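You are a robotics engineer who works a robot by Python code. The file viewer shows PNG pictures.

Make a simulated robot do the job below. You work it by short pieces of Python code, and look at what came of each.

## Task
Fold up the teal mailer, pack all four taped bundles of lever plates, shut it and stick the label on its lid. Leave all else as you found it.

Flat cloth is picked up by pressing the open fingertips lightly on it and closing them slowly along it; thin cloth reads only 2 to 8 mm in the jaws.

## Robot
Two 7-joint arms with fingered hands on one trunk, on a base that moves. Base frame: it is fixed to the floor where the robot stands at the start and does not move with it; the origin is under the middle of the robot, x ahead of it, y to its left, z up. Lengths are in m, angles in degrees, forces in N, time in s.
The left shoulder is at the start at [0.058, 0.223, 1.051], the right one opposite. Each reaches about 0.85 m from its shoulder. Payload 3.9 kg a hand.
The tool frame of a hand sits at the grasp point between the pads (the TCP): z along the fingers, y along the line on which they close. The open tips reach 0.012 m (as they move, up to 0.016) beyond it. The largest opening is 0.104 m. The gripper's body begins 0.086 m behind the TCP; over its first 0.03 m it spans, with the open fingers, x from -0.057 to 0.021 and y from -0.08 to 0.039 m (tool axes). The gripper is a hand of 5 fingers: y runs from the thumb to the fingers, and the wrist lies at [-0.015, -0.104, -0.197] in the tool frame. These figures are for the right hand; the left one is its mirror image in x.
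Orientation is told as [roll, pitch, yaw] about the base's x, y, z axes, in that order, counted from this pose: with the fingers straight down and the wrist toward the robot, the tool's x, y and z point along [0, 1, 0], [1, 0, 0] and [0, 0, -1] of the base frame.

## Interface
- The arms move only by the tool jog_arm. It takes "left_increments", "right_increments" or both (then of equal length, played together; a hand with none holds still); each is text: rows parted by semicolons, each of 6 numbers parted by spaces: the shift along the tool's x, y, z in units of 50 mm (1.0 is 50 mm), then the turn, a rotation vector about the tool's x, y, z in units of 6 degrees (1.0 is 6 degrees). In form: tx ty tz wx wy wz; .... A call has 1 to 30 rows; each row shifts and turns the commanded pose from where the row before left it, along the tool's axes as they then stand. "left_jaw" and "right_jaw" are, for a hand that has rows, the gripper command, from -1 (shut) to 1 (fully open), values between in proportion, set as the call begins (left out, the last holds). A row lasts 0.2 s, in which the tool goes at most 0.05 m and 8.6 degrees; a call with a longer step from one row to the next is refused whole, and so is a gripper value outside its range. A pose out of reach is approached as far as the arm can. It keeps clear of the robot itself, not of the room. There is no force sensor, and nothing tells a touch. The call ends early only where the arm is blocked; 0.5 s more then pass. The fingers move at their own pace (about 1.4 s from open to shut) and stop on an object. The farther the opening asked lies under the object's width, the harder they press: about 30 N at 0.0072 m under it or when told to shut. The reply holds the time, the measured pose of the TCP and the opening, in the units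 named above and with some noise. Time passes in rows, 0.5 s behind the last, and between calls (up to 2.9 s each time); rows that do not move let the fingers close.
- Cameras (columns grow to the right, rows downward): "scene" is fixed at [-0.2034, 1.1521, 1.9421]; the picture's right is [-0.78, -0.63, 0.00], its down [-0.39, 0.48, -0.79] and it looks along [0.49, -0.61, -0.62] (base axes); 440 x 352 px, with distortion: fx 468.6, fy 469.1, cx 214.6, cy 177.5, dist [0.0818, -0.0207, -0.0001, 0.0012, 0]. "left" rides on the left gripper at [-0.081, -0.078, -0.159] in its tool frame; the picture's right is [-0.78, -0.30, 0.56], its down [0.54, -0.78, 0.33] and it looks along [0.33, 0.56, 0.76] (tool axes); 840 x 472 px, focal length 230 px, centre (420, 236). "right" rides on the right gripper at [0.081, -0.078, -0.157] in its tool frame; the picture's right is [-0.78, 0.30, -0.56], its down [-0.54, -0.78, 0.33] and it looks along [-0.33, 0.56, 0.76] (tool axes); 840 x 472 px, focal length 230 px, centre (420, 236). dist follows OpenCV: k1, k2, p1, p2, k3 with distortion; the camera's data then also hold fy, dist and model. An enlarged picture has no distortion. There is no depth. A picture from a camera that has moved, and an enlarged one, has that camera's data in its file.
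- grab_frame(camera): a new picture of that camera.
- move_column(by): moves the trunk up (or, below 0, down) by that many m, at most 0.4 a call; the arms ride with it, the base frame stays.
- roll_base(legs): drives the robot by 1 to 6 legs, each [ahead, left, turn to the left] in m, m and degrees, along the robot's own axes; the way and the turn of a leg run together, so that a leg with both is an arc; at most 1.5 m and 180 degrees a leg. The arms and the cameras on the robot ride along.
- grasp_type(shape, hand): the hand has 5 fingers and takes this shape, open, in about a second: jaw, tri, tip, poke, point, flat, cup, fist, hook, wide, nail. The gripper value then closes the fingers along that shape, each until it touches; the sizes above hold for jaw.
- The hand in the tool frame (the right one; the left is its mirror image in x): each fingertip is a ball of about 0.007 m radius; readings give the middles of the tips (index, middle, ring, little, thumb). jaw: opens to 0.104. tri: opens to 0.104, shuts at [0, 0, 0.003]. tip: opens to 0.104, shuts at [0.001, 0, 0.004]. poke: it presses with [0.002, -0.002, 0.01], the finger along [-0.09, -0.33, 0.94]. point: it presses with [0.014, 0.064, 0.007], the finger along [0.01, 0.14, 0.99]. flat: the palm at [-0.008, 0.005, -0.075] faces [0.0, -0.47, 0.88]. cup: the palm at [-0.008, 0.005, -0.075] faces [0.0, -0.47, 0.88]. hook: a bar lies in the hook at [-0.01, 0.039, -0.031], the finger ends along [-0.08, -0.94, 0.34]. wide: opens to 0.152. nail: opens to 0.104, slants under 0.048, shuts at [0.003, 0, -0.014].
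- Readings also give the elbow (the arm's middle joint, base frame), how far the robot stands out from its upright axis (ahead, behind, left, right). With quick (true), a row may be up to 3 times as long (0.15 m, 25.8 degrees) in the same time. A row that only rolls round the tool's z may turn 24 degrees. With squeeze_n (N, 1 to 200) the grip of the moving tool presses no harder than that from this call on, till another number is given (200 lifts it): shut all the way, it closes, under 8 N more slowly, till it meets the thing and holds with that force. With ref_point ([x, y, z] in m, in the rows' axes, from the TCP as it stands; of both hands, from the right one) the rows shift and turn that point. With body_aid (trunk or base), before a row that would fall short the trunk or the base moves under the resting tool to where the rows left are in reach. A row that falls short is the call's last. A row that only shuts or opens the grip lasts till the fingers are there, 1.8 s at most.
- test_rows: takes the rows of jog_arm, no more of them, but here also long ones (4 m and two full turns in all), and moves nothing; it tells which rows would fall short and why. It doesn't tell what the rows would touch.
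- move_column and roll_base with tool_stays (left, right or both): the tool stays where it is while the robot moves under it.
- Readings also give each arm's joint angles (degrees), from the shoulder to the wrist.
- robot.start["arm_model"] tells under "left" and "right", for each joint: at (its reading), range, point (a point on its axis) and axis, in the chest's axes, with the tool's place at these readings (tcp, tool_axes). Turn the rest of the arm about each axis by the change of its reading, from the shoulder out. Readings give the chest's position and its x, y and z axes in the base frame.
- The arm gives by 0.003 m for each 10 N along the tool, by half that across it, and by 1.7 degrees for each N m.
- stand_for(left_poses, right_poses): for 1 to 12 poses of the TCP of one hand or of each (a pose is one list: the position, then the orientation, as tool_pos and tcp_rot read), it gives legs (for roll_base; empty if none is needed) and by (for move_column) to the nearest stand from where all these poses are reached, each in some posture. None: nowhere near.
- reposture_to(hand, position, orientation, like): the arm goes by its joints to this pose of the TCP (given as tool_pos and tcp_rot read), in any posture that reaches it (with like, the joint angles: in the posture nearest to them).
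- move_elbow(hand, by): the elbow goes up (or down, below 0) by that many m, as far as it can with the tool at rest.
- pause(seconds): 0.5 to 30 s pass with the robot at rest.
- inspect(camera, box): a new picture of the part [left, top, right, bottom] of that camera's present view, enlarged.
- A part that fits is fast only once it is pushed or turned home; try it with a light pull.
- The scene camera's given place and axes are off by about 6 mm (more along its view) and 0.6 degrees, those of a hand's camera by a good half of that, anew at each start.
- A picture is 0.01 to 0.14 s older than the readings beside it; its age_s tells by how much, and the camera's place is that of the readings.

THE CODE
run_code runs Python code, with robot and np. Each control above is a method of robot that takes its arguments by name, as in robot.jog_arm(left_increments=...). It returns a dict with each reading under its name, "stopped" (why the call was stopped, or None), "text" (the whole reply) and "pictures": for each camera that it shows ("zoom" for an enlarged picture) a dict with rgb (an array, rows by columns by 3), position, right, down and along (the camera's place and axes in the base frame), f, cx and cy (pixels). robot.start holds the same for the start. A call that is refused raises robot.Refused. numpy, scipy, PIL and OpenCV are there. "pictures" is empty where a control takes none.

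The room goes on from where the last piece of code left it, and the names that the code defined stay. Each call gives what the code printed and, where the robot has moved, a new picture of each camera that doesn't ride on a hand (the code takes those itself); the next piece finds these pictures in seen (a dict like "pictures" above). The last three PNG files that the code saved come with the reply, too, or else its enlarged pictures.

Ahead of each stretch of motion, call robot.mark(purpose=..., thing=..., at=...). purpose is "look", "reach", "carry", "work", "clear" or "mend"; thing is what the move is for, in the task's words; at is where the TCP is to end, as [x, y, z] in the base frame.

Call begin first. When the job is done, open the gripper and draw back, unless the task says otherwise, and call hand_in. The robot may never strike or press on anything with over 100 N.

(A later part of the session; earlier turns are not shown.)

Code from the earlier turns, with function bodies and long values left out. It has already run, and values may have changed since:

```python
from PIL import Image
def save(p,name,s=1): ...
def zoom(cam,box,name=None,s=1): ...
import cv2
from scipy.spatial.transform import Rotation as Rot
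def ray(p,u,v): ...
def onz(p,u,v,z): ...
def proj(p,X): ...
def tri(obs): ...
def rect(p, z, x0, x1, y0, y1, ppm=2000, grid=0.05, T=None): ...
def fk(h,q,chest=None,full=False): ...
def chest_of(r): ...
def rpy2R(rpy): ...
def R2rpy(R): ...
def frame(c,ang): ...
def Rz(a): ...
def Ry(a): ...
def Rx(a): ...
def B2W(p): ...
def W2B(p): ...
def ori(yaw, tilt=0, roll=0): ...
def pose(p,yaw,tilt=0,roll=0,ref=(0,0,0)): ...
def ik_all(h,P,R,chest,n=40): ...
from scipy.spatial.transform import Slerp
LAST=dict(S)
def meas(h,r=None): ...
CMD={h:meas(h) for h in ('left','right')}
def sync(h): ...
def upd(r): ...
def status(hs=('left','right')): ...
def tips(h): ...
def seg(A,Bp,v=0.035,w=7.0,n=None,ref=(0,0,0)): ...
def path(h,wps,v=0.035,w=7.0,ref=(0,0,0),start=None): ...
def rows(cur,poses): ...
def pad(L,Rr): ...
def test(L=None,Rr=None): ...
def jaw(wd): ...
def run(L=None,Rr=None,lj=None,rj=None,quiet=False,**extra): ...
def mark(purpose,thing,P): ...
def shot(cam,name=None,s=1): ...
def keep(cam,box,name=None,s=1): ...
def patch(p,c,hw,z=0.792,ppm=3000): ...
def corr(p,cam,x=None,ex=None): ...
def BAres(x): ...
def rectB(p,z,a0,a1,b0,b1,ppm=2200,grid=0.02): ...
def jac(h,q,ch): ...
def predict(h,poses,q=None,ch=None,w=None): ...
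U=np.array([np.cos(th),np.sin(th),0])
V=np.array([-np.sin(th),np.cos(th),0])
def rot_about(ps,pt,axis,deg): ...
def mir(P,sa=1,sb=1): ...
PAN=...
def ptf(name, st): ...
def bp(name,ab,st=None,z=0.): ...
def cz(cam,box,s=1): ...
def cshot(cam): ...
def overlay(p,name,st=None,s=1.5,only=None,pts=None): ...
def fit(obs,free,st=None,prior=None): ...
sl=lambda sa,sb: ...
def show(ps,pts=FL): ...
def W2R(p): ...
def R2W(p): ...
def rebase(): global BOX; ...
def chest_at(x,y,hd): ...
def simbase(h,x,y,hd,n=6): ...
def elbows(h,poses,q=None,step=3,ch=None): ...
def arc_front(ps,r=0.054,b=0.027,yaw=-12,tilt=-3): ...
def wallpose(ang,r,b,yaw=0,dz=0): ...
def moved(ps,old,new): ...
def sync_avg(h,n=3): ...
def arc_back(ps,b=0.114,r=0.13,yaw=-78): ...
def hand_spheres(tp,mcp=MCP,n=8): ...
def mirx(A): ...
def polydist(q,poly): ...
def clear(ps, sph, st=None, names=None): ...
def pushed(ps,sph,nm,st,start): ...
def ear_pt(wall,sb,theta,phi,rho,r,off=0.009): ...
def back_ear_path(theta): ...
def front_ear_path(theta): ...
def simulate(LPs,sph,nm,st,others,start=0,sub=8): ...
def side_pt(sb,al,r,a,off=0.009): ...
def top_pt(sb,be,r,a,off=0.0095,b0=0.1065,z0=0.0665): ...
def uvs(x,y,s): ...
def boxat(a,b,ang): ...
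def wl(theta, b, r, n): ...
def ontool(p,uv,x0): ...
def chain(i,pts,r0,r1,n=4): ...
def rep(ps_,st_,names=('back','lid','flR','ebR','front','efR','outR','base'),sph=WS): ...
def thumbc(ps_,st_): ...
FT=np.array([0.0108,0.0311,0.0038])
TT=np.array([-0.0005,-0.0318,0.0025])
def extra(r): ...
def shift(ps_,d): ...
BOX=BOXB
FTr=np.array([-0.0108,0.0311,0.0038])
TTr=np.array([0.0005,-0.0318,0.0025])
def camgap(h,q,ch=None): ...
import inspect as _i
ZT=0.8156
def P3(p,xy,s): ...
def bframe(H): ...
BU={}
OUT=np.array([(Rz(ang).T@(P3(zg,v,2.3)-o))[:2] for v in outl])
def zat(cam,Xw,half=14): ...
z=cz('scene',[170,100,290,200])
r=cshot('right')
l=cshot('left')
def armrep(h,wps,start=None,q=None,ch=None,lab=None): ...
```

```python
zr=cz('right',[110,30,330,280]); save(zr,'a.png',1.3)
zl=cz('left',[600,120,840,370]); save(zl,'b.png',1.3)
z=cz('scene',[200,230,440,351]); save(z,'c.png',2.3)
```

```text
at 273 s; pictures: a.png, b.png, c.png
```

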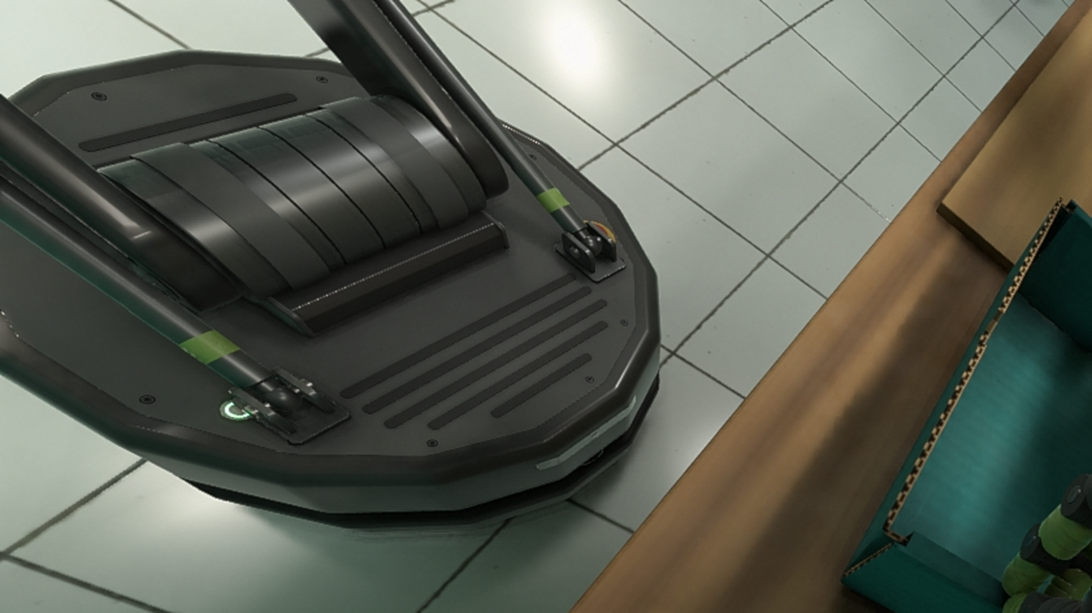

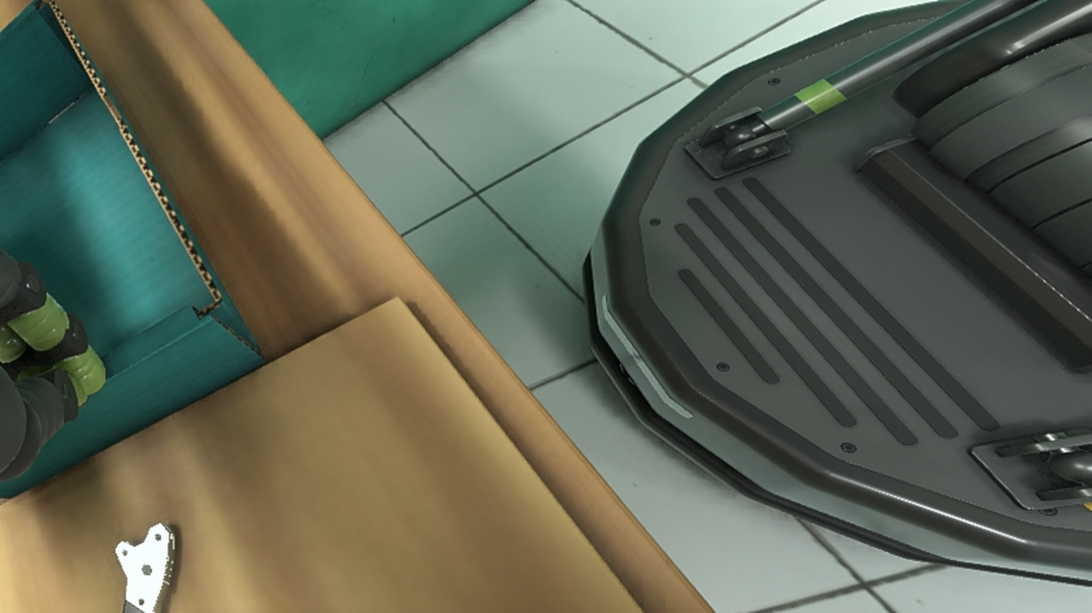

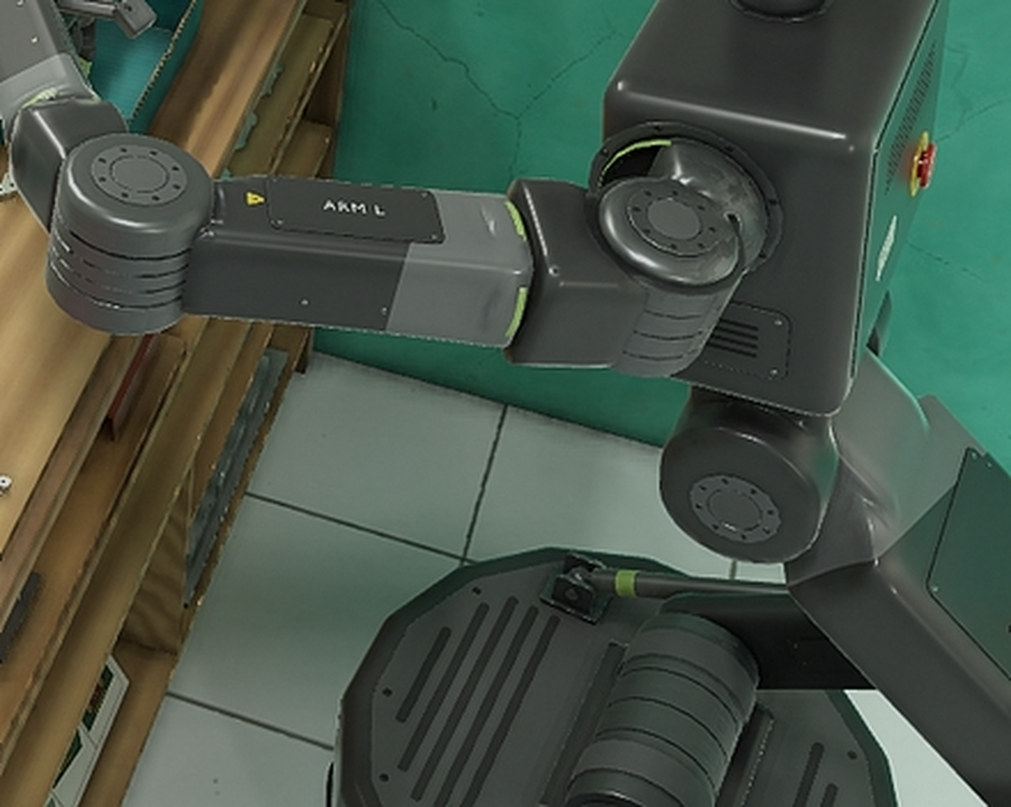

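```python
zc=z
for a,b in[((590,379),(723,367)),((432,443),(655,222)),((624,323),(849,448))]:
    X,e=tri([(zr,*uvs(*a,1.3)),(zl,*uvs(*b,1.3))]);print(X.round(3),round(X@U,3),round(X@V,3),e)
for a,b in[((600,455),(625,370))]:
    X,e=tri([(zr,*uvs(*a,1.3)),(zl,*uvs(*b,1.3))]);print('front',X.round(3),round(X@U,3),round(X@V,3),e)
for px in[(248,492),(168,692),(300,372)]:
    X=onz(zc,*uvs(*px,2.3),0.0);print('bench foot',round(X@U,3),round(X@V,3))
X=onz(zc,*uvs(330,780,2.3),0.06);print('base bumper',round(X@U,3),round(X@V,3))
def chest_at(du,dv,dh):
    c,A=chest_of(LAST)[:2];b=np.r_[LAST['robot x, y, heading'][:2],0]
    return (b+du*U+dv*V+Rz(dh)@(c-b),Rz(dh)@A)
print(chest_of(LAST))
```

```text
[0.254 0.055 0.253] 0.259 -0.025 [0.001, 0.001]
[ 0.246 -0.103  0.253] 0.203 -0.173 [0.0006, 0.0006]
[0.207 0.135 0.249] 0.238 0.066 [0.0012, 0.0012]
front [0.3   0.024 0.142] 0.293 -0.068 [0.0028, 0.0028]
bench foot 0.498 -0.409
bench foot 0.499 -0.108
bench foot 0.493 -0.622
base bumper 0.299 -0.031
(array([ 0.0589, -0.0096,  1.0566]), array([[ 0.9761, -0.142 ,  0.1646],
       [ 0.1399,  0.9899,  0.0243],
       [-0.1664, -0.0007,  0.9861]]))
at 273 s; pictures: none, as the robot has not moved
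```

```python
NL=np.array([-0.003,0,-0.014])
def bpose(k,z,xb=0.0125,yb=0.0014,dyaw=93):
    o,ang=BU[k];p=W2B(o+Rz(ang)@np.array([xb,yb,0]));p[2]=z
    yaw=(ang-BOX['ang']+dyaw+110)%180-110
    return pose(p,yaw,0,0,NL),p,yaw
def trial(du,dv,dh):
    ch=chest_at(du,dv,dh);print('--- stand',du,dv,dh)
    q=np.array(LAST['right_joint angles'],float);st=tuple(fk('right',q,ch,True)[:2])
    yaw,tl,rl=45,25,25
    w=[pose([-0.02,-0.16,0.13],70,5),pose([0.03,-0.21,0.16],55,tl*.7,rl*.5,TTr),pose([0.095,-0.185,0.165],yaw,tl,rl,TTr),pose([0.09,-0.14,0.165],yaw,tl,rl,TTr),pose([0.04,-0.098,0.16],yaw,tl,rl,TTr),pose([-0.025,-0.098,0.10],yaw,tl,rl,TTr),pose([-0.10,-0.09,0.12],20,30,10,TTr),pose([-0.063,-0.02,0.10],0,35,0,TTr)]
    armrep('right',w,st,q,ch)
    q=np.array(LAST['left_joint angles'],float);st=tuple(fk('left',q,ch,True)[:2])
    pl=lambda b,z:pose([-0.01,b,z],-70,0,0,NL)
    w=[bpose('black',0.016)[0],pl(-0.04,0.012),bpose('green',0.016)[0],pl(-0.01,0.012),bpose('yellow',0.016)[0],pl(0.02,0.012),bpose('red',0.016)[0],pl(0.05,0.012),pose([0.075,0.03,0.245],0,25),pose([0.035,0.03,0.185],0,75),pose([0.03,0.21,0.16],-30,25,-12,TT),pose([0.095,0.185,0.165],-yaw,tl,-rl,TT),pose([0.04,0.098,0.16],-yaw,tl,-rl,TT),pose([-0.025,0.098,0.10],-yaw,tl,-rl,TT)]
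    armrep('left',w,st,q,ch,lab='black pl green pl yellow pl red pl tuck0 tuck1 round behind flap low'.split())
trial(0.08,0.03,0);trial(0.09,0.03,8)
```

```text
--- stand 0.08 0.03 0
r 0 [ 73.  42. -33.  84.  97. -97. -45.] err 0 elb [ 0.33 -0.47  0.96] wr [ 0.58 -0.43  1.12] cam 0.077
r 1 [ 82.  35. -30.  56.  99. -95. -44.] err 0 elb [ 0.37 -0.44  0.99] wr [ 0.63 -0.5   1.12] cam 0.079
r 2 [ 95.  22. -30.  19.  99. -93. -54.] err 0 elb [ 0.42 -0.38  1.05] wr [ 0.69 -0.5   1.09] cam 0.07
r 3 [ 86.  24. -29.  41. 100. -88. -41.] err 0 elb [ 0.41 -0.39  1.  ] wr [ 0.69 -0.46  1.09] cam 0.087
r 4 [ 74.  30. -27.  69. 101. -82. -26.] err 0 elb [ 0.37 -0.42  0.94] wr [ 0.64 -0.42  1.09] cam 0.101
r 5 [ 57.  38. -24.  88. 103. -76. -24.] err 0 elb [ 0.31 -0.45  0.89] wr [ 0.57 -0.42  1.03] cam 0.103
r 6 [ 37.  57. -16. 133.  63. -55.  24.] err 0 elb [ 0.19 -0.51  0.9 ] wr [ 0.39 -0.34  1.05] cam 0.107
r 7 [ 47.  30. -41. 139.   3. -88.  46.] err 0 elb [ 0.3  -0.4   0.83] wr [ 0.39 -0.19  1.02] cam 0.107
l black [ 118.   40. -123.  112.   63.  -38.   55.] err 0 elb [0.49 0.37 1.12] wr [0.57 0.11 1.  ] cam 0.107
l pl [ 110.    8. -115.   84.   91.  -33.   20.] err 0 elb [0.53 0.19 1.1 ] wr [ 0.6  -0.09  1.  ] cam 0.107
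l green [ 129.   97. -126.  114.  112.  -59.  -51.] err 0 elb [0.25 0.54 1.03] wr [0.52 0.42 1.  ] cam 0.099
l pl [ 113.   12. -118.   89.   92.  -30.   20.] err 0 elb [0.53 0.21 1.12] wr [ 0.6  -0.06  1.  ] cam 0.107
l yellow [ 125.   56. -137.   92.   75.  -36.   48.] err 0 elb [0.43 0.45 1.12] wr [0.67 0.3  1.  ] cam 0.107
l pl [ 115.   16. -121.   94.   92.  -27.   20.] err 0 elb [0.53 0.24 1.13] wr [ 0.59 -0.03  1.  ] cam 0.107
l red [ 128.   60. -139.   92.   65.  -47.   72.] err 0 elb [0.41 0.47 1.12] wr [0.66 0.33 1.  ] cam 0.107
l pl [ 119.   19. -126.   98.   94.  -23.   18.] err 0 elb [0.52 0.26 1.14] wr [0.59 0.   1.  ] cam 0.107
l tuck0 [ 143.    3. -119.   91.   70.  -71.  103.] err 0 elb [0.45 0.18 1.27] wr [ 0.52 -0.11  1.18] cam 0.107
l tuck1 [ 133.  -22. -143.  105.   34. -112.  151.] err 0 elb [0.44 0.04 1.2 ] wr [ 0.44 -0.11  0.94] cam 0.107
l round [ 160.   33. -160.  120.   -9.  -15.  155.] err 0 elb [0.39 0.36 1.28] wr [0.55 0.18 1.1 ] cam 0.107
l behind [ 125.   46. -121.   88.  -17.   24.  144.] err 0 elb [0.46 0.4  1.14] wr [0.69 0.2  1.09] cam 0.107
l flap [ 130.   36. -127.   99.  -17.    7.  152.] err 0 elb [0.47 0.36 1.18] wr [0.63 0.12 1.09] cam 0.107
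l low [ 128.   39. -131.  114.  -19.   -8.  151.] err 0 elb [0.47 0.37 1.17] wr [0.57 0.12 1.03] cam 0.107
--- stand 0.09 0.03 8
r 0 [ 64.  57. -25.  93. 102. -94. -42.] err 0 elb [ 0.33 -0.49  0.96] wr [ 0.58 -0.43  1.12] cam 0.082
r 1 [ 73.  50. -24.  69. 105. -94. -39.] err 0 elb [ 0.37 -0.47  0.97] wr [ 0.63 -0.5   1.12] cam 0.085
r 2 [ 81.  39. -25.  47. 104. -91. -40.] err 0 elb [ 0.42 -0.42  0.99] wr [ 0.69 -0.5   1.09] cam 0.085
r 3 [ 76.  39. -25.  59. 104. -86. -33.] err 0 elb [ 0.42 -0.42  0.97] wr [ 0.69 -0.46  1.09] cam 0.095
r 4 [ 65.  44. -22.  81. 106. -79. -21.] err 0 elb [ 0.38 -0.44  0.93] wr [ 0.64 -0.42  1.09] cam 0.104
r 5 [ 46.  52. -16.  97. 109. -71. -22.] err 0 elb [ 0.31 -0.47  0.9 ] wr [ 0.57 -0.42  1.03] cam 0.105
r 6 [  1.  74.  16. 140.  64. -42.  32.] err 0 elb [ 0.17 -0.53  0.97] wr [ 0.39 -0.34  1.05] cam 0.107
r 7 [ 45.  43. -39. 147.   4. -92.  55.] err 0 elb [ 0.33 -0.43  0.86] wr [ 0.39 -0.19  1.02] cam 0.107
l black [ 118.   28. -124.  107.   67.  -34.   53.] err 0 elb [0.48 0.36 1.14] wr [0.57 0.11 1.  ] cam 0.107
l pl [ 108.   -2. -113.   77.   97.  -34.   12.] err 0 elb [0.51 0.19 1.09] wr [ 0.6  -0.09  1.  ] cam 0.107
l green [ 120.   82. -121.  112.  117.  -52.  -52.] err 0 elb [0.26 0.55 1.06] wr [0.52 0.42 1.  ] cam 0.102
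l pl [ 110.    2. -115.   82.   97.  -31.   12.] err 0 elb [0.51 0.21 1.1 ] wr [ 0.6  -0.06  1.  ] cam 0.107
l yellow [ 122.   42. -136.   87.   81.  -32.   47.] err 0 elb [0.43 0.43 1.13] wr [0.67 0.3  1.  ] cam 0.107
l pl [ 113.    6. -117.   87.   98.  -29.   12.] err 0 elb [0.51 0.24 1.12] wr [ 0.59 -0.03  1.  ] cam 0.107
l red [ 125.   46. -140.   87.   70.  -42.   73.] err 0 elb [0.41 0.45 1.14] wr [0.66 0.33 1.  ] cam 0.107
l pl [ 116.   10. -122.   91.  101.  -25.   10.] err 0 elb [0.5  0.26 1.13] wr [0.59 0.   1.  ] cam 0.107
l tuck0 [ 146.   -8. -120.   85.   76.  -64.  102.] err 0 elb [0.41 0.16 1.28] wr [ 0.52 -0.11  1.18] cam 0.107
l tuck1 [ 139.  -36. -143.  100.   42. -103.  157.] err 0 elb [0.39 0.02 1.2 ] wr [ 0.44 -0.11  0.94] cam 0.107
l round [ 154.   24. -153.  115.  -20.  -14.  169.] err 0 elb [0.38 0.35 1.29] wr [0.55 0.18 1.1 ] cam 0.107
l behind [ 115.   36. -106.   82.  -30.   28.  153.] err 0 elb [0.46 0.4  1.12] wr [0.69 0.2  1.09] cam 0.107
l flap [ 123.   28. -117.   93.  -33.   11.  166.] err 0 elb [0.47 0.36 1.16] wr [0.63 0.12 1.09] cam 0.107
l low [ 125.   28. -127.  109.  -34.   -7.  167.] err 0 elb [0.46 0.36 1.17] wr [0.57 0.12 1.03] cam 0.107
at 273 s; pictures: none, as the robot has not moved
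```

```python
l0=pose(W2B(meas('left')[0])+[0,0,0.012],-90,0)
l1=pose([-0.002,0.155,0.108],-58,0)
LP=[l0]+path('left',[l1],v=0.03,w=7,start=l0)
r0=pose(W2B(meas('right')[0])+[0,0,0.014],89,-3)
r1=pose([-0.02,-0.195,0.16],55,15,12)
RP=[r0]+path('right',[r1],v=0.03,w=7,start=r0)
Q=elbows('right',RP,step=2);print([camgap('right',q) for q in Q]);Q=elbows('left',LP,step=2)
if test(LP,RP):
    mark('reach','black-taped bundle of lever plates',bpose('black',0.016)[0][0])
    run(LP,RP)
    r=robot.grasp_type(shape='nail',hand='left');upd(r);status();print(LAST['left_fingertips'])
```

```text
r 0 [  86.   20.  -46.   55.   88. -101.  -67.] elbow uvz 0.34 -0.4 0.99 wrist 0.62 -0.35 1.09
r 2 [ 85.  24. -41.  55.  91. -99. -59.] elbow uvz 0.33 -0.42 0.99 wrist 0.61 -0.41 1.1
r 4 [ 84.  28. -36.  55.  94. -97. -51.] elbow uvz 0.31 -0.44 0.99 wrist 0.59 -0.46 1.11
r 6 [ 83.  33. -32.  56.  96. -94. -43.] elbow uvz 0.3 -0.46 0.99 wrist 0.57 -0.5 1.12
[0.046, 0.052, 0.057, 0.063, 0.069, 0.075, 0.081]
l 0 [109.  33. -99.  80. 122. -58. -41.] elbow uvz 0.43 0.3 1.09 wrist 0.62 0.06 1.09
l 2 [ 113.   37. -103.   86.  116.  -52.  -26.] elbow uvz 0.42 0.32 1.11 wrist 0.6 0.08 1.09
l 4 [ 118.   40. -108.   91.  109.  -47.   -9.] elbow uvz 0.41 0.34 1.13 wrist 0.59 0.1 1.1
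l 5 [ 121.   41. -111.   93.  105.  -46.    1.] elbow uvz 0.4 0.35 1.14 wrist 0.58 0.1 1.11
TEST: every row is in reach
left box [-0.0042  0.1589  0.1104] err mm [-2.2  3.9  2.4] deg [-0.2  0.2  0.2] w 0.0003 jaw q [121.6, 42.8, -110.8, 95.0, 105.0, -46.1, 0.9] elbow u,v,z 0.4 0.35 1.1373
right box [-0.021  -0.1955  0.1592] err mm [-1.  -0.5 -0.8] deg [ 0.1 -0.4 -0.1] w 0.0 jaw q [82.0, 33.5, -32.2, 58.9, 97.2, -93.1, -41.6] elbow u,v,z 0.29 -0.47 0.9819
stopped None t 274.5 base [0.0384, -0.0137, 8.1] chest [0.0613, -0.0108, 1.0567]
left box [-0.0043  0.1588  0.1101] err mm [-2.3  3.8  2.1] deg [-0.2  0.1  0.2] w 0.0956 nail q [121.5, 42.7, -110.8, 95.0, 105.1, -46.1, 0.8] elbow u,v,z 0.4 0.35 1.1373
right box [-0.0209 -0.1952  0.1588] err mm [-0.9 -0.2 -1.2] deg [ 0.1 -0.3  0.1] w 0.0 jaw q [82.0, 33.5, -32.2, 58.9, 97.2, -93.2, -41.7] elbow u,v,z 0.29 -0.47 0.9819
stopped None t 275.4 base [0.0384, -0.0137, 8.1] chest [0.0614, -0.0107, 1.0567]
[[-0.0005, 0.0526, 0.0044], [0.0094, -0.0039, -0.0466], [0.025, -0.0081, -0.0536], [0.0362, -0.0082, -0.0578], [0.001, -0.0544, 0.0038]]
at 275 s; pictures: scene
```

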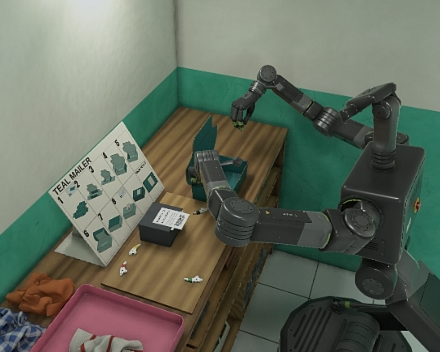

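```python
g,p,yaw=bpose('black',0.036);print(p,yaw)
LP=path('left',[g],v=0.018,w=4)
run(LP,None,lj=jaw(0.024));print(LAST['left_fingertips']);print(tips('left').round(4))
zl=cz('left',[330,200,490,360]);save(zl,'a.png',1.3)
zr=cshot('right');save(zr,'b.png',1.5)
zc=cz('scene',[170,165,250,229]);save(zc,'c.png',2.3)
```

```text
[0.0145 0.1723 0.036 ] -43.311068745001194
left box [0.0131 0.1773 0.0251] err mm [-3.5  2.8  3.1] deg [-0.   0.3  0. ] w 0.0237 nail q [117.5, 41.9, -120.3, 97.3, 84.6, -36.2, 27.2] elbow u,v,z 0.4 0.35 1.1207
stopped None t 279.8 base [0.0384, -0.0137, 8.1] chest [0.0607, -0.0109, 1.0567]
[[-0.0036, 0.0189, -0.0139], [0.0088, -0.0045, -0.0472], [0.0246, -0.0071, -0.0554], [0.0361, -0.0075, -0.0621], [-0.0015, -0.0197, -0.0153]]
[[ 0.0244  0.1617  0.0389]
 [ 0.0161  0.1868  0.0723]
 [ 0.0251  0.2001  0.0804]
 [ 0.0327  0.2087  0.0871]
 [-0.0022  0.1897  0.0405]]
at 280 s; pictures: scene, a.png, b.png, c.png
```

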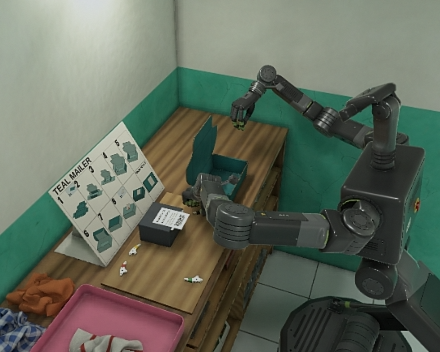

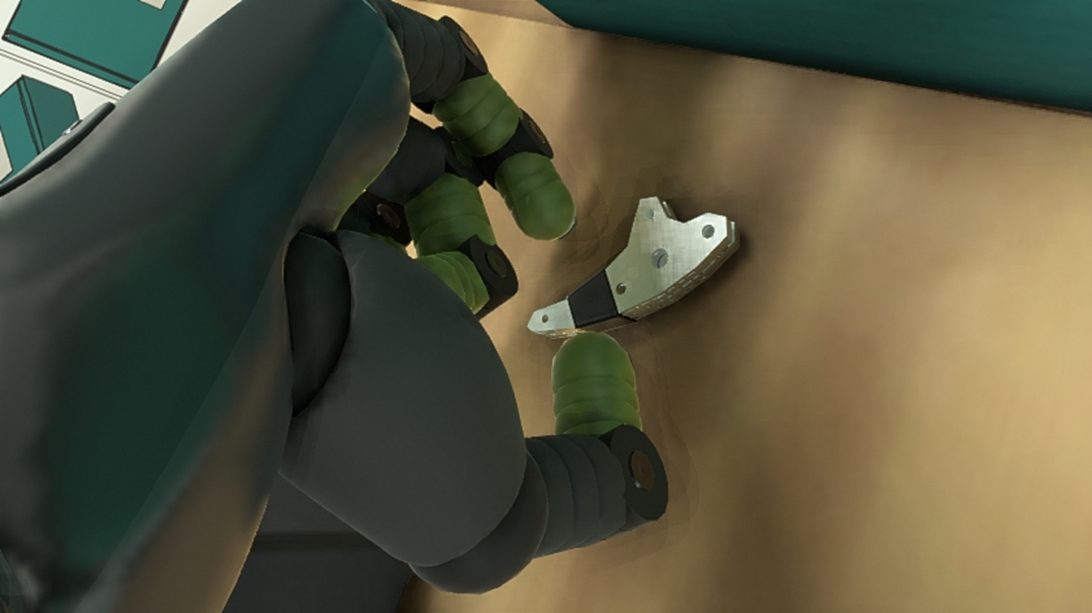

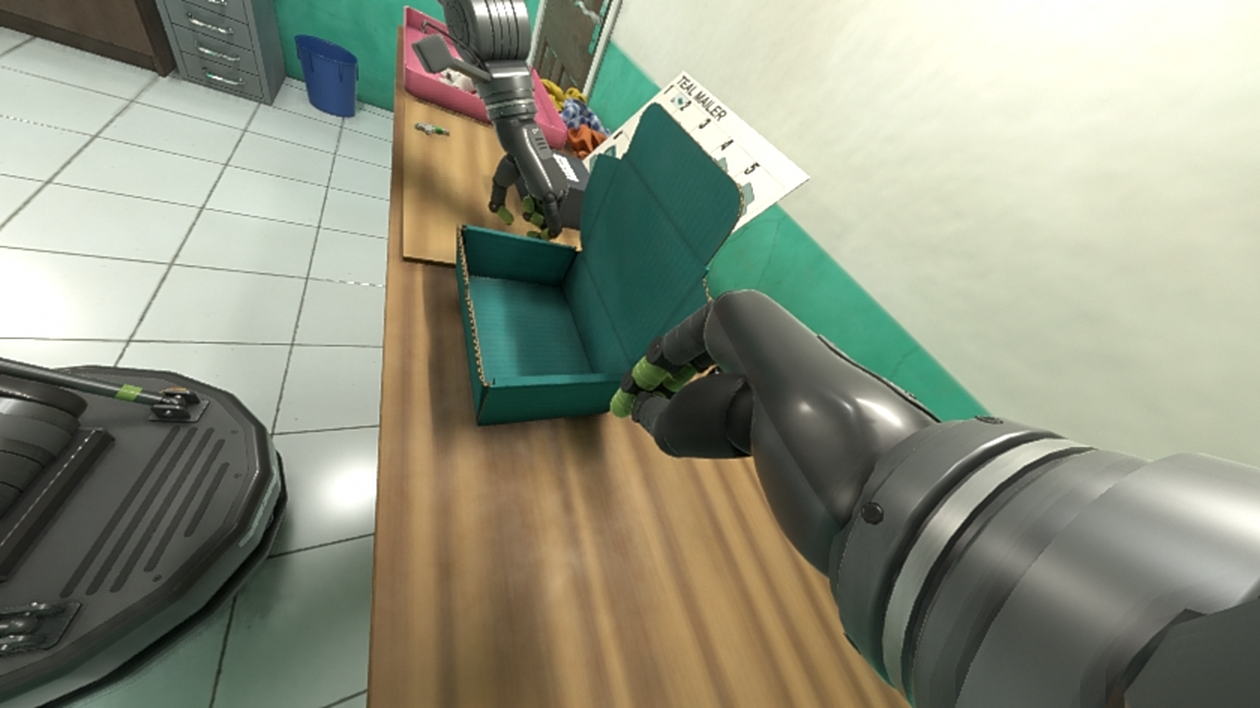

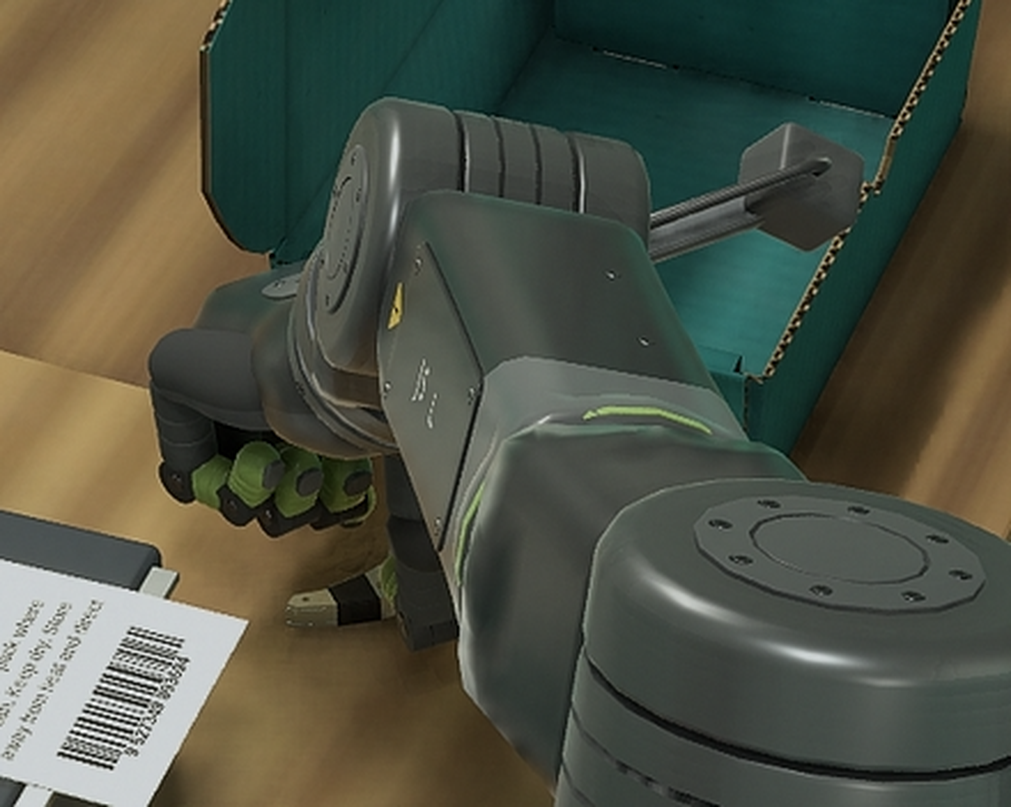

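```python
H0=dict(big=(0,0),mid=(0.0114,0.0021),tip=(0.033,-0.00025),ear=(-0.00125,-0.0111),end=(-0.0132,-0.00025))
def refit(k,p,s,h):
    A=np.array([H0[n] for n in h]);X=np.array([P3(p,v,s)[:2] for v in h.values()])
    a0,x0=A-A.mean(0),X-X.mean(0);ang=np.degrees(np.arctan2((a0[:,0]*x0[:,1]-a0[:,1]*x0[:,0]).sum(),(a0*x0).sum()))
    o=np.r_[X.mean(0)-Rz(ang)[:2,:2]@A.mean(0),ZT]
    print(k,'moved mm',((o-BU[k][0])*1000).round(1),'deg',round(ang-BU[k][1],1),'scale',round(np.linalg.norm(x0)/np.linalg.norm(a0),3));BU[k]=(o,ang)
refit('black',zl,1.3,dict(big=(659,258),mid=(621,288),tip=(545,318),end=(708,231),ear=(648,214)))
sync('left')
g1,p,yaw=bpose('black',0.025);g2=bpose('black',0.0145)[0];print(p,yaw)
run([g1]+seg(g1,g2,n=2),None);print(tips('left').round(4)[[0,4]])
zl=cz('left',[330,200,490,360]);save(zl,'a.png',1.3)
```

```text
black moved mm [0.6 0.6 0. ] deg 0.0 scale 0.997
[0.0153 0.1727 0.025 ] -43.272514523051456
left box [0.0191 0.1748 0.0022] err mm [ 1.8 -0.1  1.7] deg [ 0.1 -0.4 -0. ] w 0.024 nail q [114.5, 40.6, -120.5, 95.4, 81.6, -34.1, 28.5] elbow u,v,z 0.41 0.34 1.1093
stopped None t 280.6 base [0.0384, -0.0137, 8.1] chest [0.0603, -0.011, 1.0568]
[[0.0303 0.1592 0.0161]
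 [0.0036 0.1872 0.0174]]
at 281 s; pictures: scene, a.png
```

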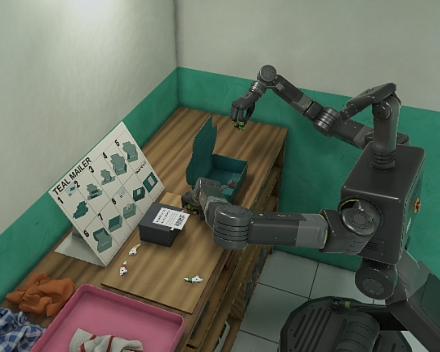

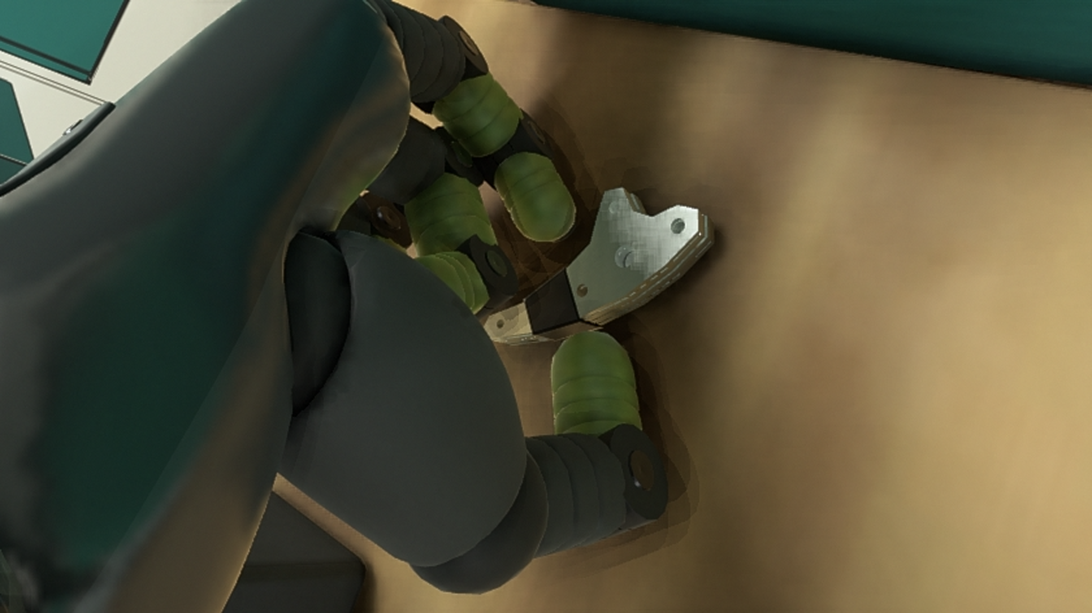

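```python
g=shift(CMD['left'],[-0.001,0,-0.002]);run([g],None);print(tips('left').round(4)[[0,4]])
run([g],None,lj=-1,squeeze_n=5);print(tips('left').round(4)[[0,4]])
zl=cz('left',[330,200,490,360]);save(zl,'a.png',1.3)
w=LAST['left_gripper_width']
if w>0.003:
    mark('carry','black-taped bundle of lever plates',pose([-0.012,-0.042,0.011],-72,0,0,NL)[0])
    run([shift(g,[0,0,0.008*i]) for i in(1,2,3,4)],None);print(tips('left').round(4)[[0,4]])
    zl=cz('left',[330,200,490,360]);save(zl,'b.png',1.3)
    zc=cz('scene',[170,165,250,229]);save(zc,'c.png',2.3)
```

```text
left box [0.0191 0.1743 0.0017] err mm [ 2.8 -0.6  3.2] deg [-0.1 -0.5 -0. ] w 0.0241 nail q [114.4, 40.6, -120.5, 95.5, 81.1, -33.9, 28.9] elbow u,v,z 0.41 0.34 1.1093
stopped None t 281.3 base [0.0384, -0.0137, 8.1] chest [0.0614, -0.0094, 1.0564]
[[0.0297 0.1606 0.0163]
 [0.0036 0.1867 0.0169]]
left box [0.0206 0.1722 0.0019] err mm [ 4.3 -2.7  3.4] deg [ 0.  -0.6  0.1] w 0.015 nail q [114.4, 40.6, -120.5, 95.5, 81.0, -33.8, 29.1] elbow u,v,z 0.41 0.34 1.1093
stopped None t 282.1 base [0.0384, -0.0137, 8.0] chest [0.0617, -0.0097, 1.0564]
[[0.0281 0.1611 0.0153]
 [0.0088 0.1805 0.0167]]
left box [0.0169 0.1747 0.0309] err mm [ 0.5 -0.2  0.4] deg [ 0.2 -0.2 -0.2] w 0.0097 nail q [118.8, 41.3, -120.5, 96.7, 85.7, -36.5, 26.6] elbow u,v,z 0.41 0.34 1.1215
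stopped None t 283.4 base [0.0384, -0.0137, 8.1] chest [0.0609, -0.0088, 1.0548]
[[0.022  0.164  0.0452]
 [0.0059 0.1819 0.0465]]
at 283 s; pictures: scene, a.png, b.png, c.png
```

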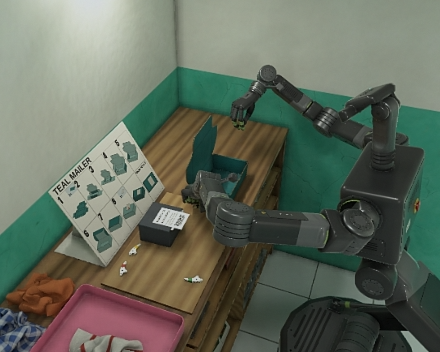

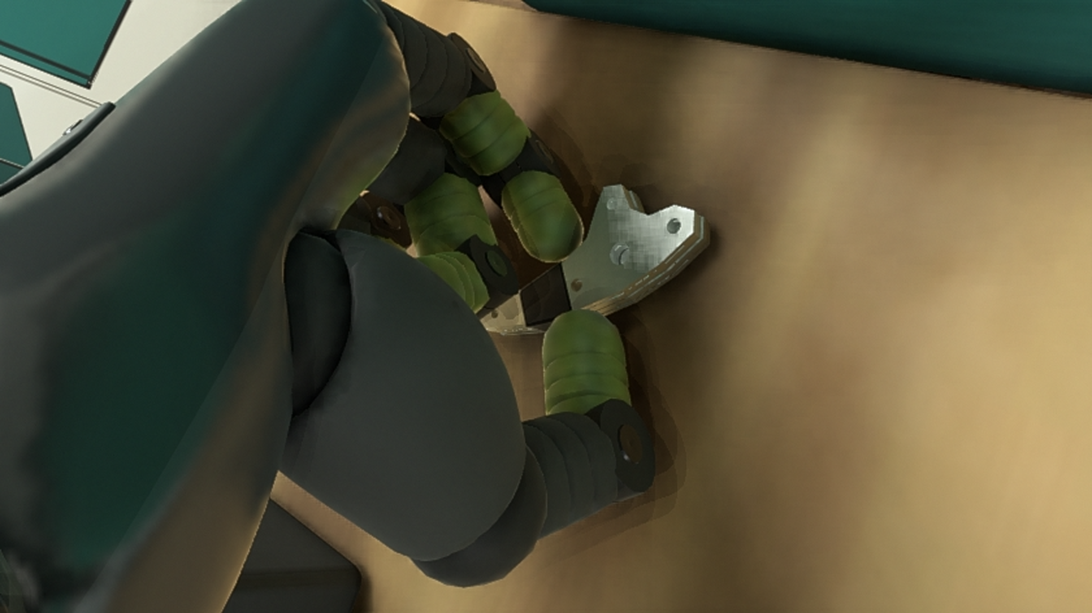

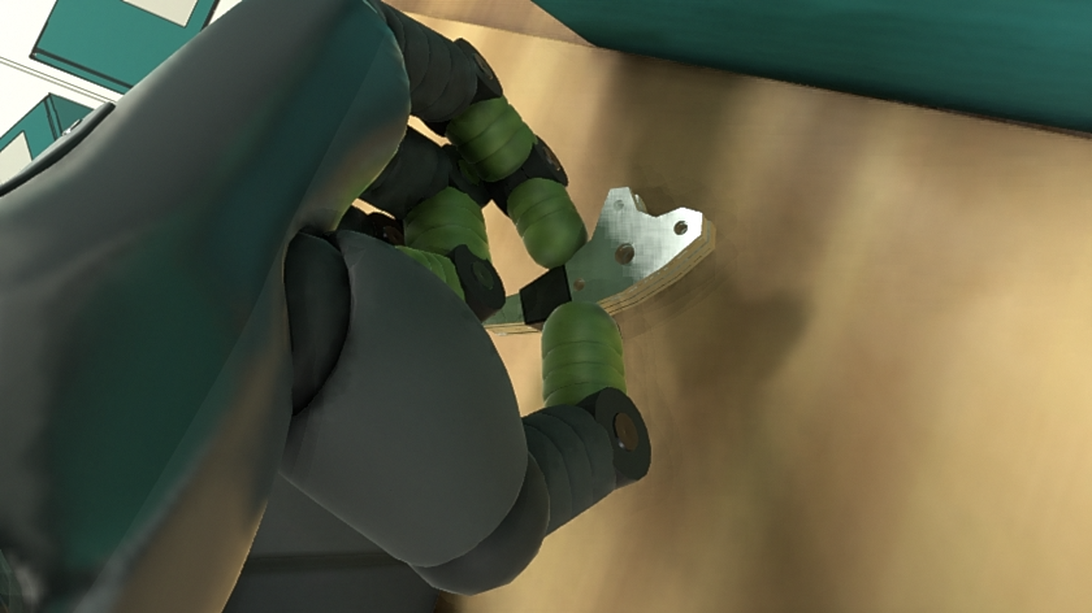

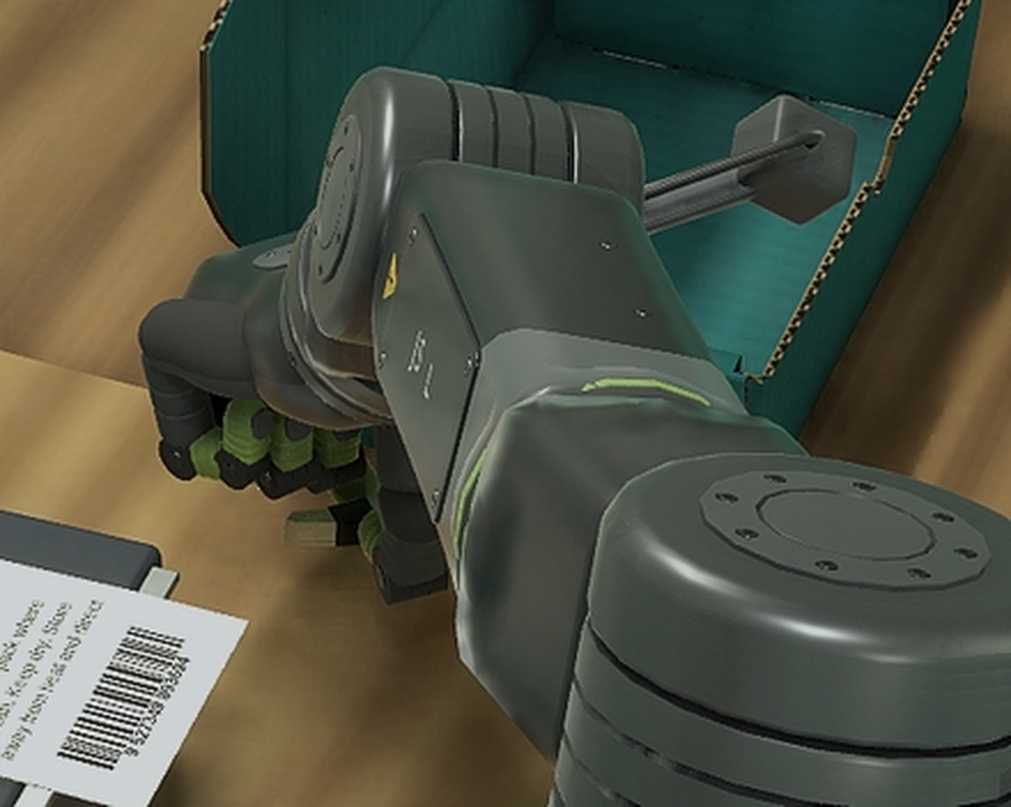

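```python
from scipy.optimize import differential_evolution
def dens(P,n=4): return np.concatenate([P[i]+(P[(i+1)%len(P)]-P[i])*np.linspace(0,1,n,endpoint=False)[:,None] for i in range(len(P))])
OD=dens(OUT-[0.0115,0.0014],2)
HANDF=np.array([(-0.012,0.056),(0.02,0.056),(0.045,0.042),(0.061,0.025),(0.061,-0.018),(0.012,-0.058),(-0.026,-0.058),(-0.024,0.03)])+[0.003,0]  # footprint under wall height, about the pinch
FING=dens(np.array([(-0.008,0.027),(0.008,0.027),(0.008,-0.027),(-0.008,-0.027)]),3)
def place2(P,a,b,yaw):
    y=np.radians(yaw);ey=np.array([np.cos(y),np.sin(y)]);ex=np.array([-np.sin(y),np.cos(y)]);return np.array([a,b])+P[:,:1]*ex+P[:,1:]*ey
def bfoot(k,a,b,yaw):
    P=OD*[1,-1] if k in('black','green') else OD*[-1,1];return place2(P,a,b,yaw)
order=['black','green','yellow','red']
def sd(pts,poly):
    c=(poly*1e4).astype(np.float32);return min(-cv2.pointPolygonTest(c,(float(x*1e4),float(y*1e4)),True) for x,y in pts)/1e4
def score(x,verb=False):
    m=[];done=[]
    for k,(a,b,yaw) in zip(order,x.reshape(4,3)):
        Hh=place2(HANDF,a,b,yaw);Bf=bfoot(k,a,b,yaw);F=place2(FING,a,b,yaw)
        c=[min((0.069-np.abs(Hh[:,0])).min(),(0.101-np.abs(Hh[:,1])).min()),min((0.08-np.abs(Bf[:,1])).min(),(Bf[:,0]+0.055).min(),(0.062-Bf[:,0]).min())+0.004]
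        for D in done: c.append(min(sd(F,D),sd(Bf[::2],D),sd(D[::2],Bf))+0.003)
        done.append(Bf);m+=c
        if verb: print(k,round(a,4),round(b,4),round(yaw),np.round(c,4))
    return -min(m)+2e-5*np.abs(x.reshape(4,3)[:,2]-[-70,-80,-55,-50]).mean()
so=differential_evolution(score,[(-0.04,0.03),(-0.06,0.06),(-110,-25)]*4,seed=1,maxiter=160,popsize=8,tol=1e-3,x0=[-0.018,-0.038,-80,0.0,-0.01,-80,-0.015,0.018,-70,-0.02,0.046,-65],polish=False)
score(so.x,True);PLC=dict(zip(order,so.x.reshape(4,3)))
im=np.full((500,700,3),255,np.uint8);T=lambda P:np.c_[350-P[:,1]*3000,250-P[:,0]*3000].astype(np.int32)
cv2.polylines(im,[T(np.array([(0.069,0.101),(0.069,-0.101),(-0.069,-0.101),(-0.069,0.101)]))],True,(0,0,0))
for k,c in zip(order,[(0,0,0),(0,160,0),(200,170,0),(220,0,0)]):
    cv2.fillPoly(im,[T(bfoot(k,*PLC[k]))],c);cv2.polylines(im,[T(place2(HANDF,*PLC[k])),T(place2(FING,*PLC[k]))],True,c)
Image.fromarray(im).save('a.png')
```

```text
black -0.0223 0.035 -91 [0.0075 0.0071]
green -0.0006 -0.0484 -38 [0.0069 0.0107 0.0501]
yellow -0.0021 0.0161 -91 [0.0069 0.0299 0.0071 0.0226]
red -0.0242 -0.0194 -79 [0.011  0.008  0.0149 0.0078 0.0083]
at 283 s; pictures: a.png
```

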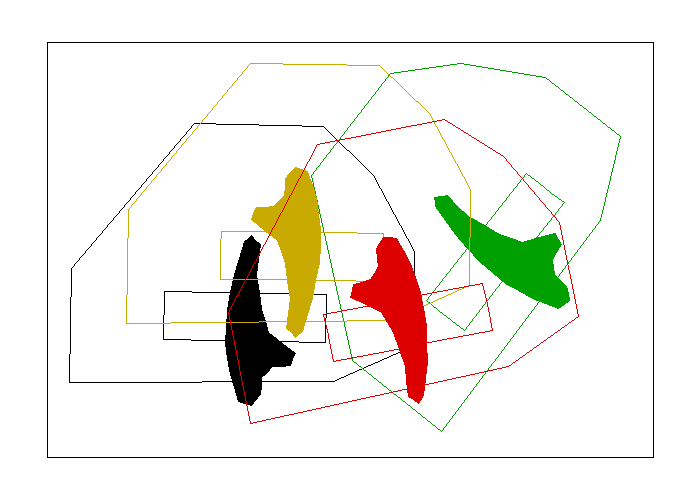

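```python
def score2(x):
    s=score(x)-2e-5*np.abs(x.reshape(4,3)[:,2]-[-70,-80,-55,-50]).mean()
    return max(s,-0.0065)+6e-5*np.abs(x.reshape(4,3)[:,2]-[-48,-85,-45,-35]).mean()
best=None
for sd_,x0 in enumerate([[0.0,-0.048,-40,-0.02,-0.02,-80,0.0,0.012,-60,-0.01,0.045,-45],[0.0,-0.048,-40,-0.022,0.035,-91,0.0,-0.005,-45,-0.02,-0.01,-60]]):
    so=differential_evolution(score2,[(-0.04,0.03),(-0.06,0.06),(-110,-15)]*4,seed=sd_,maxiter=220,popsize=7,tol=1e-3,x0=x0,polish=False)
    print(so.fun);score(so.x,True)
    if best is None or so.fun<best.fun: best=so
PLC=dict(zip(order,best.x.reshape(4,3)))
im=np.full((500,700,3),255,np.uint8)
cv2.polylines(im,[T(np.array([(0.069,0.101),(0.069,-0.101),(-0.069,-0.101),(-0.069,0.101)]))],True,(0,0,0))
for k,c in zip(order,[(0,0,0),(0,160,0),(200,170,0),(220,0,0)]):
    cv2.fillPoly(im,[T(bfoot(k,*PLC[k]))],c);cv2.polylines(im,[T(place2(HANDF,*PLC[k])),T(place2(FING,*PLC[k]))],True,c)
Image.fromarray(im).save('a.png')
```

```text
-0.005203777730619987
black -0.0034 -0.0456 -46 [0.0087 0.016 ]
green -0.0215 -0.0057 -83 [0.0174 0.0085 0.0123]
yellow -0.0038 0.0158 -84 [0.0067 0.0281 0.0222 0.0065]
red -0.0254 0.0313 -78 [0.0089 0.0068 0.0457 0.0065 0.0067]
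-0.006424039549321521
black -0.0011 -0.0491 -44 [0.0066 0.0117]
green -0.0233 0.0087 -85 [0.0173 0.0065 0.0294]
yellow -0.0022 0.0363 -45 [0.007  0.0251 0.0455 0.0067]
red -0.0012 -0.0231 -35 [0.0072 0.0398 0.0068 0.0078 0.0225]
at 283 s; pictures: a.png
```

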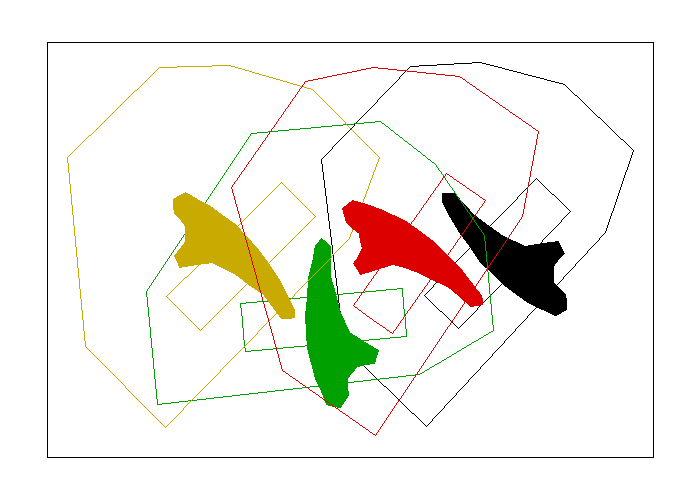

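```python
PLC={'black':(-0.003,-0.047,-44),'green':(-0.023,0.009,-85),'yellow':(-0.003,0.036,-45),'red':(-0.002,-0.023,-35)}
from scipy.interpolate import CubicSpline,PchipInterpolator
def smooth(h,wps,v=0.03,w=6.5,ref=(0,0,0),start=None,v0=0.012,v1=0.010,acc=0.008):
    # rounded path through waypoints with gentle start and end
    ref=np.array(ref,float);W=[start or CMD[h]]+[x[:2] for x in wps]
    X=np.array([P+R@ref for P,R in W]);Rs=Rot.from_matrix([R for _,R in W])
    d=np.maximum(np.linalg.norm(np.diff(X,axis=0),axis=1),[np.degrees((Rs[i].inv()*Rs[i+1]).magnitude())/w*v for i in range(len(W)-1)])
    s=np.r_[0,np.cumsum(np.maximum(d,1e-4))];f=PchipInterpolator(s,X);sl=Slerp(s,Rs)
    for n in range(1,200):
        i=np.arange(n);st=np.minimum(v,np.minimum(v0+acc*i,v1+acc*i[::-1]))
        if st.sum()>=s[-1]: break
    t=np.minimum(np.cumsum(st)/st.sum()*s[-1],s[-1]);out=[]
    for ti in t:
        R=sl(ti).as_matrix();out.append((f(ti)-R@ref,R))
    return out
npose=lambda a,b,z,yaw:pose([a,b,z],yaw,0,0,NL)
a,b,yaw=PLC['black']
LP=smooth('left',[npose(0.005,0.168,0.085,-44),npose(-0.012,0.125,0.105,-44),npose(-0.012,-0.015,0.103,-44),npose(a-0.002,b+0.003,0.07,yaw),npose(a,b,0.0125,yaw)],v=0.028,ref=NL,v1=0.006,acc=0.006)
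Q=elbows('left',LP,step=4);print(len(LP))
if test(LP):
    mark('carry','black-taped bundle of lever plates',LP[-1][0])
    run(LP);print(tips('left').round(4)[[0,4]])
    zl=cz('left',[300,170,520,390]);save(zl,'a.png',1.3)
    zr=cz('right',[280,110,480,300]);save(zr,'b.png',1.3)
```

```text
l 0 [ 120.   41. -120.   97.   88.  -38.   26.] elbow uvz 0.41 0.35 1.13 wrist 0.57 0.11 1.04
l 4 [ 125.   33. -117.   99.   88.  -43.   35.] elbow uvz 0.41 0.31 1.16 wrist 0.54 0.04 1.09
l 8 [ 121.   15. -114.   85.   89.  -44.   41.] elbow uvz 0.44 0.2 1.16 wrist 0.55 -0.07 1.09
l 12 [ 113.    6. -117.   75.   84.  -39.   44.] elbow uvz 0.45 0.15 1.11 wrist 0.56 -0.11 1.02
l 14 [ 111.    6. -118.   74.   82.  -37.   45.] elbow uvz 0.45 0.15 1.1 wrist 0.56 -0.11 1.0
15
TEST: every row is in reach
left box [ 0.0026 -0.0458 -0.0023] err mm [ 3.5 -0.9 -0.8] deg [ 0.1 -0.2  0.1] w 0.0097 nail q [111.0, 6.5, -118.0, 75.0, 80.8, -37.5, 46.0] elbow u,v,z 0.45 0.15 1.1038
stopped None t 286.9 base [0.0384, -0.0137, 8.1] chest [0.0622, -0.0114, 1.0549]
[[ 0.0076 -0.0565  0.012 ]
 [-0.0083 -0.0384  0.0133]]
at 287 s; pictures: scene, a.png, b.png
```

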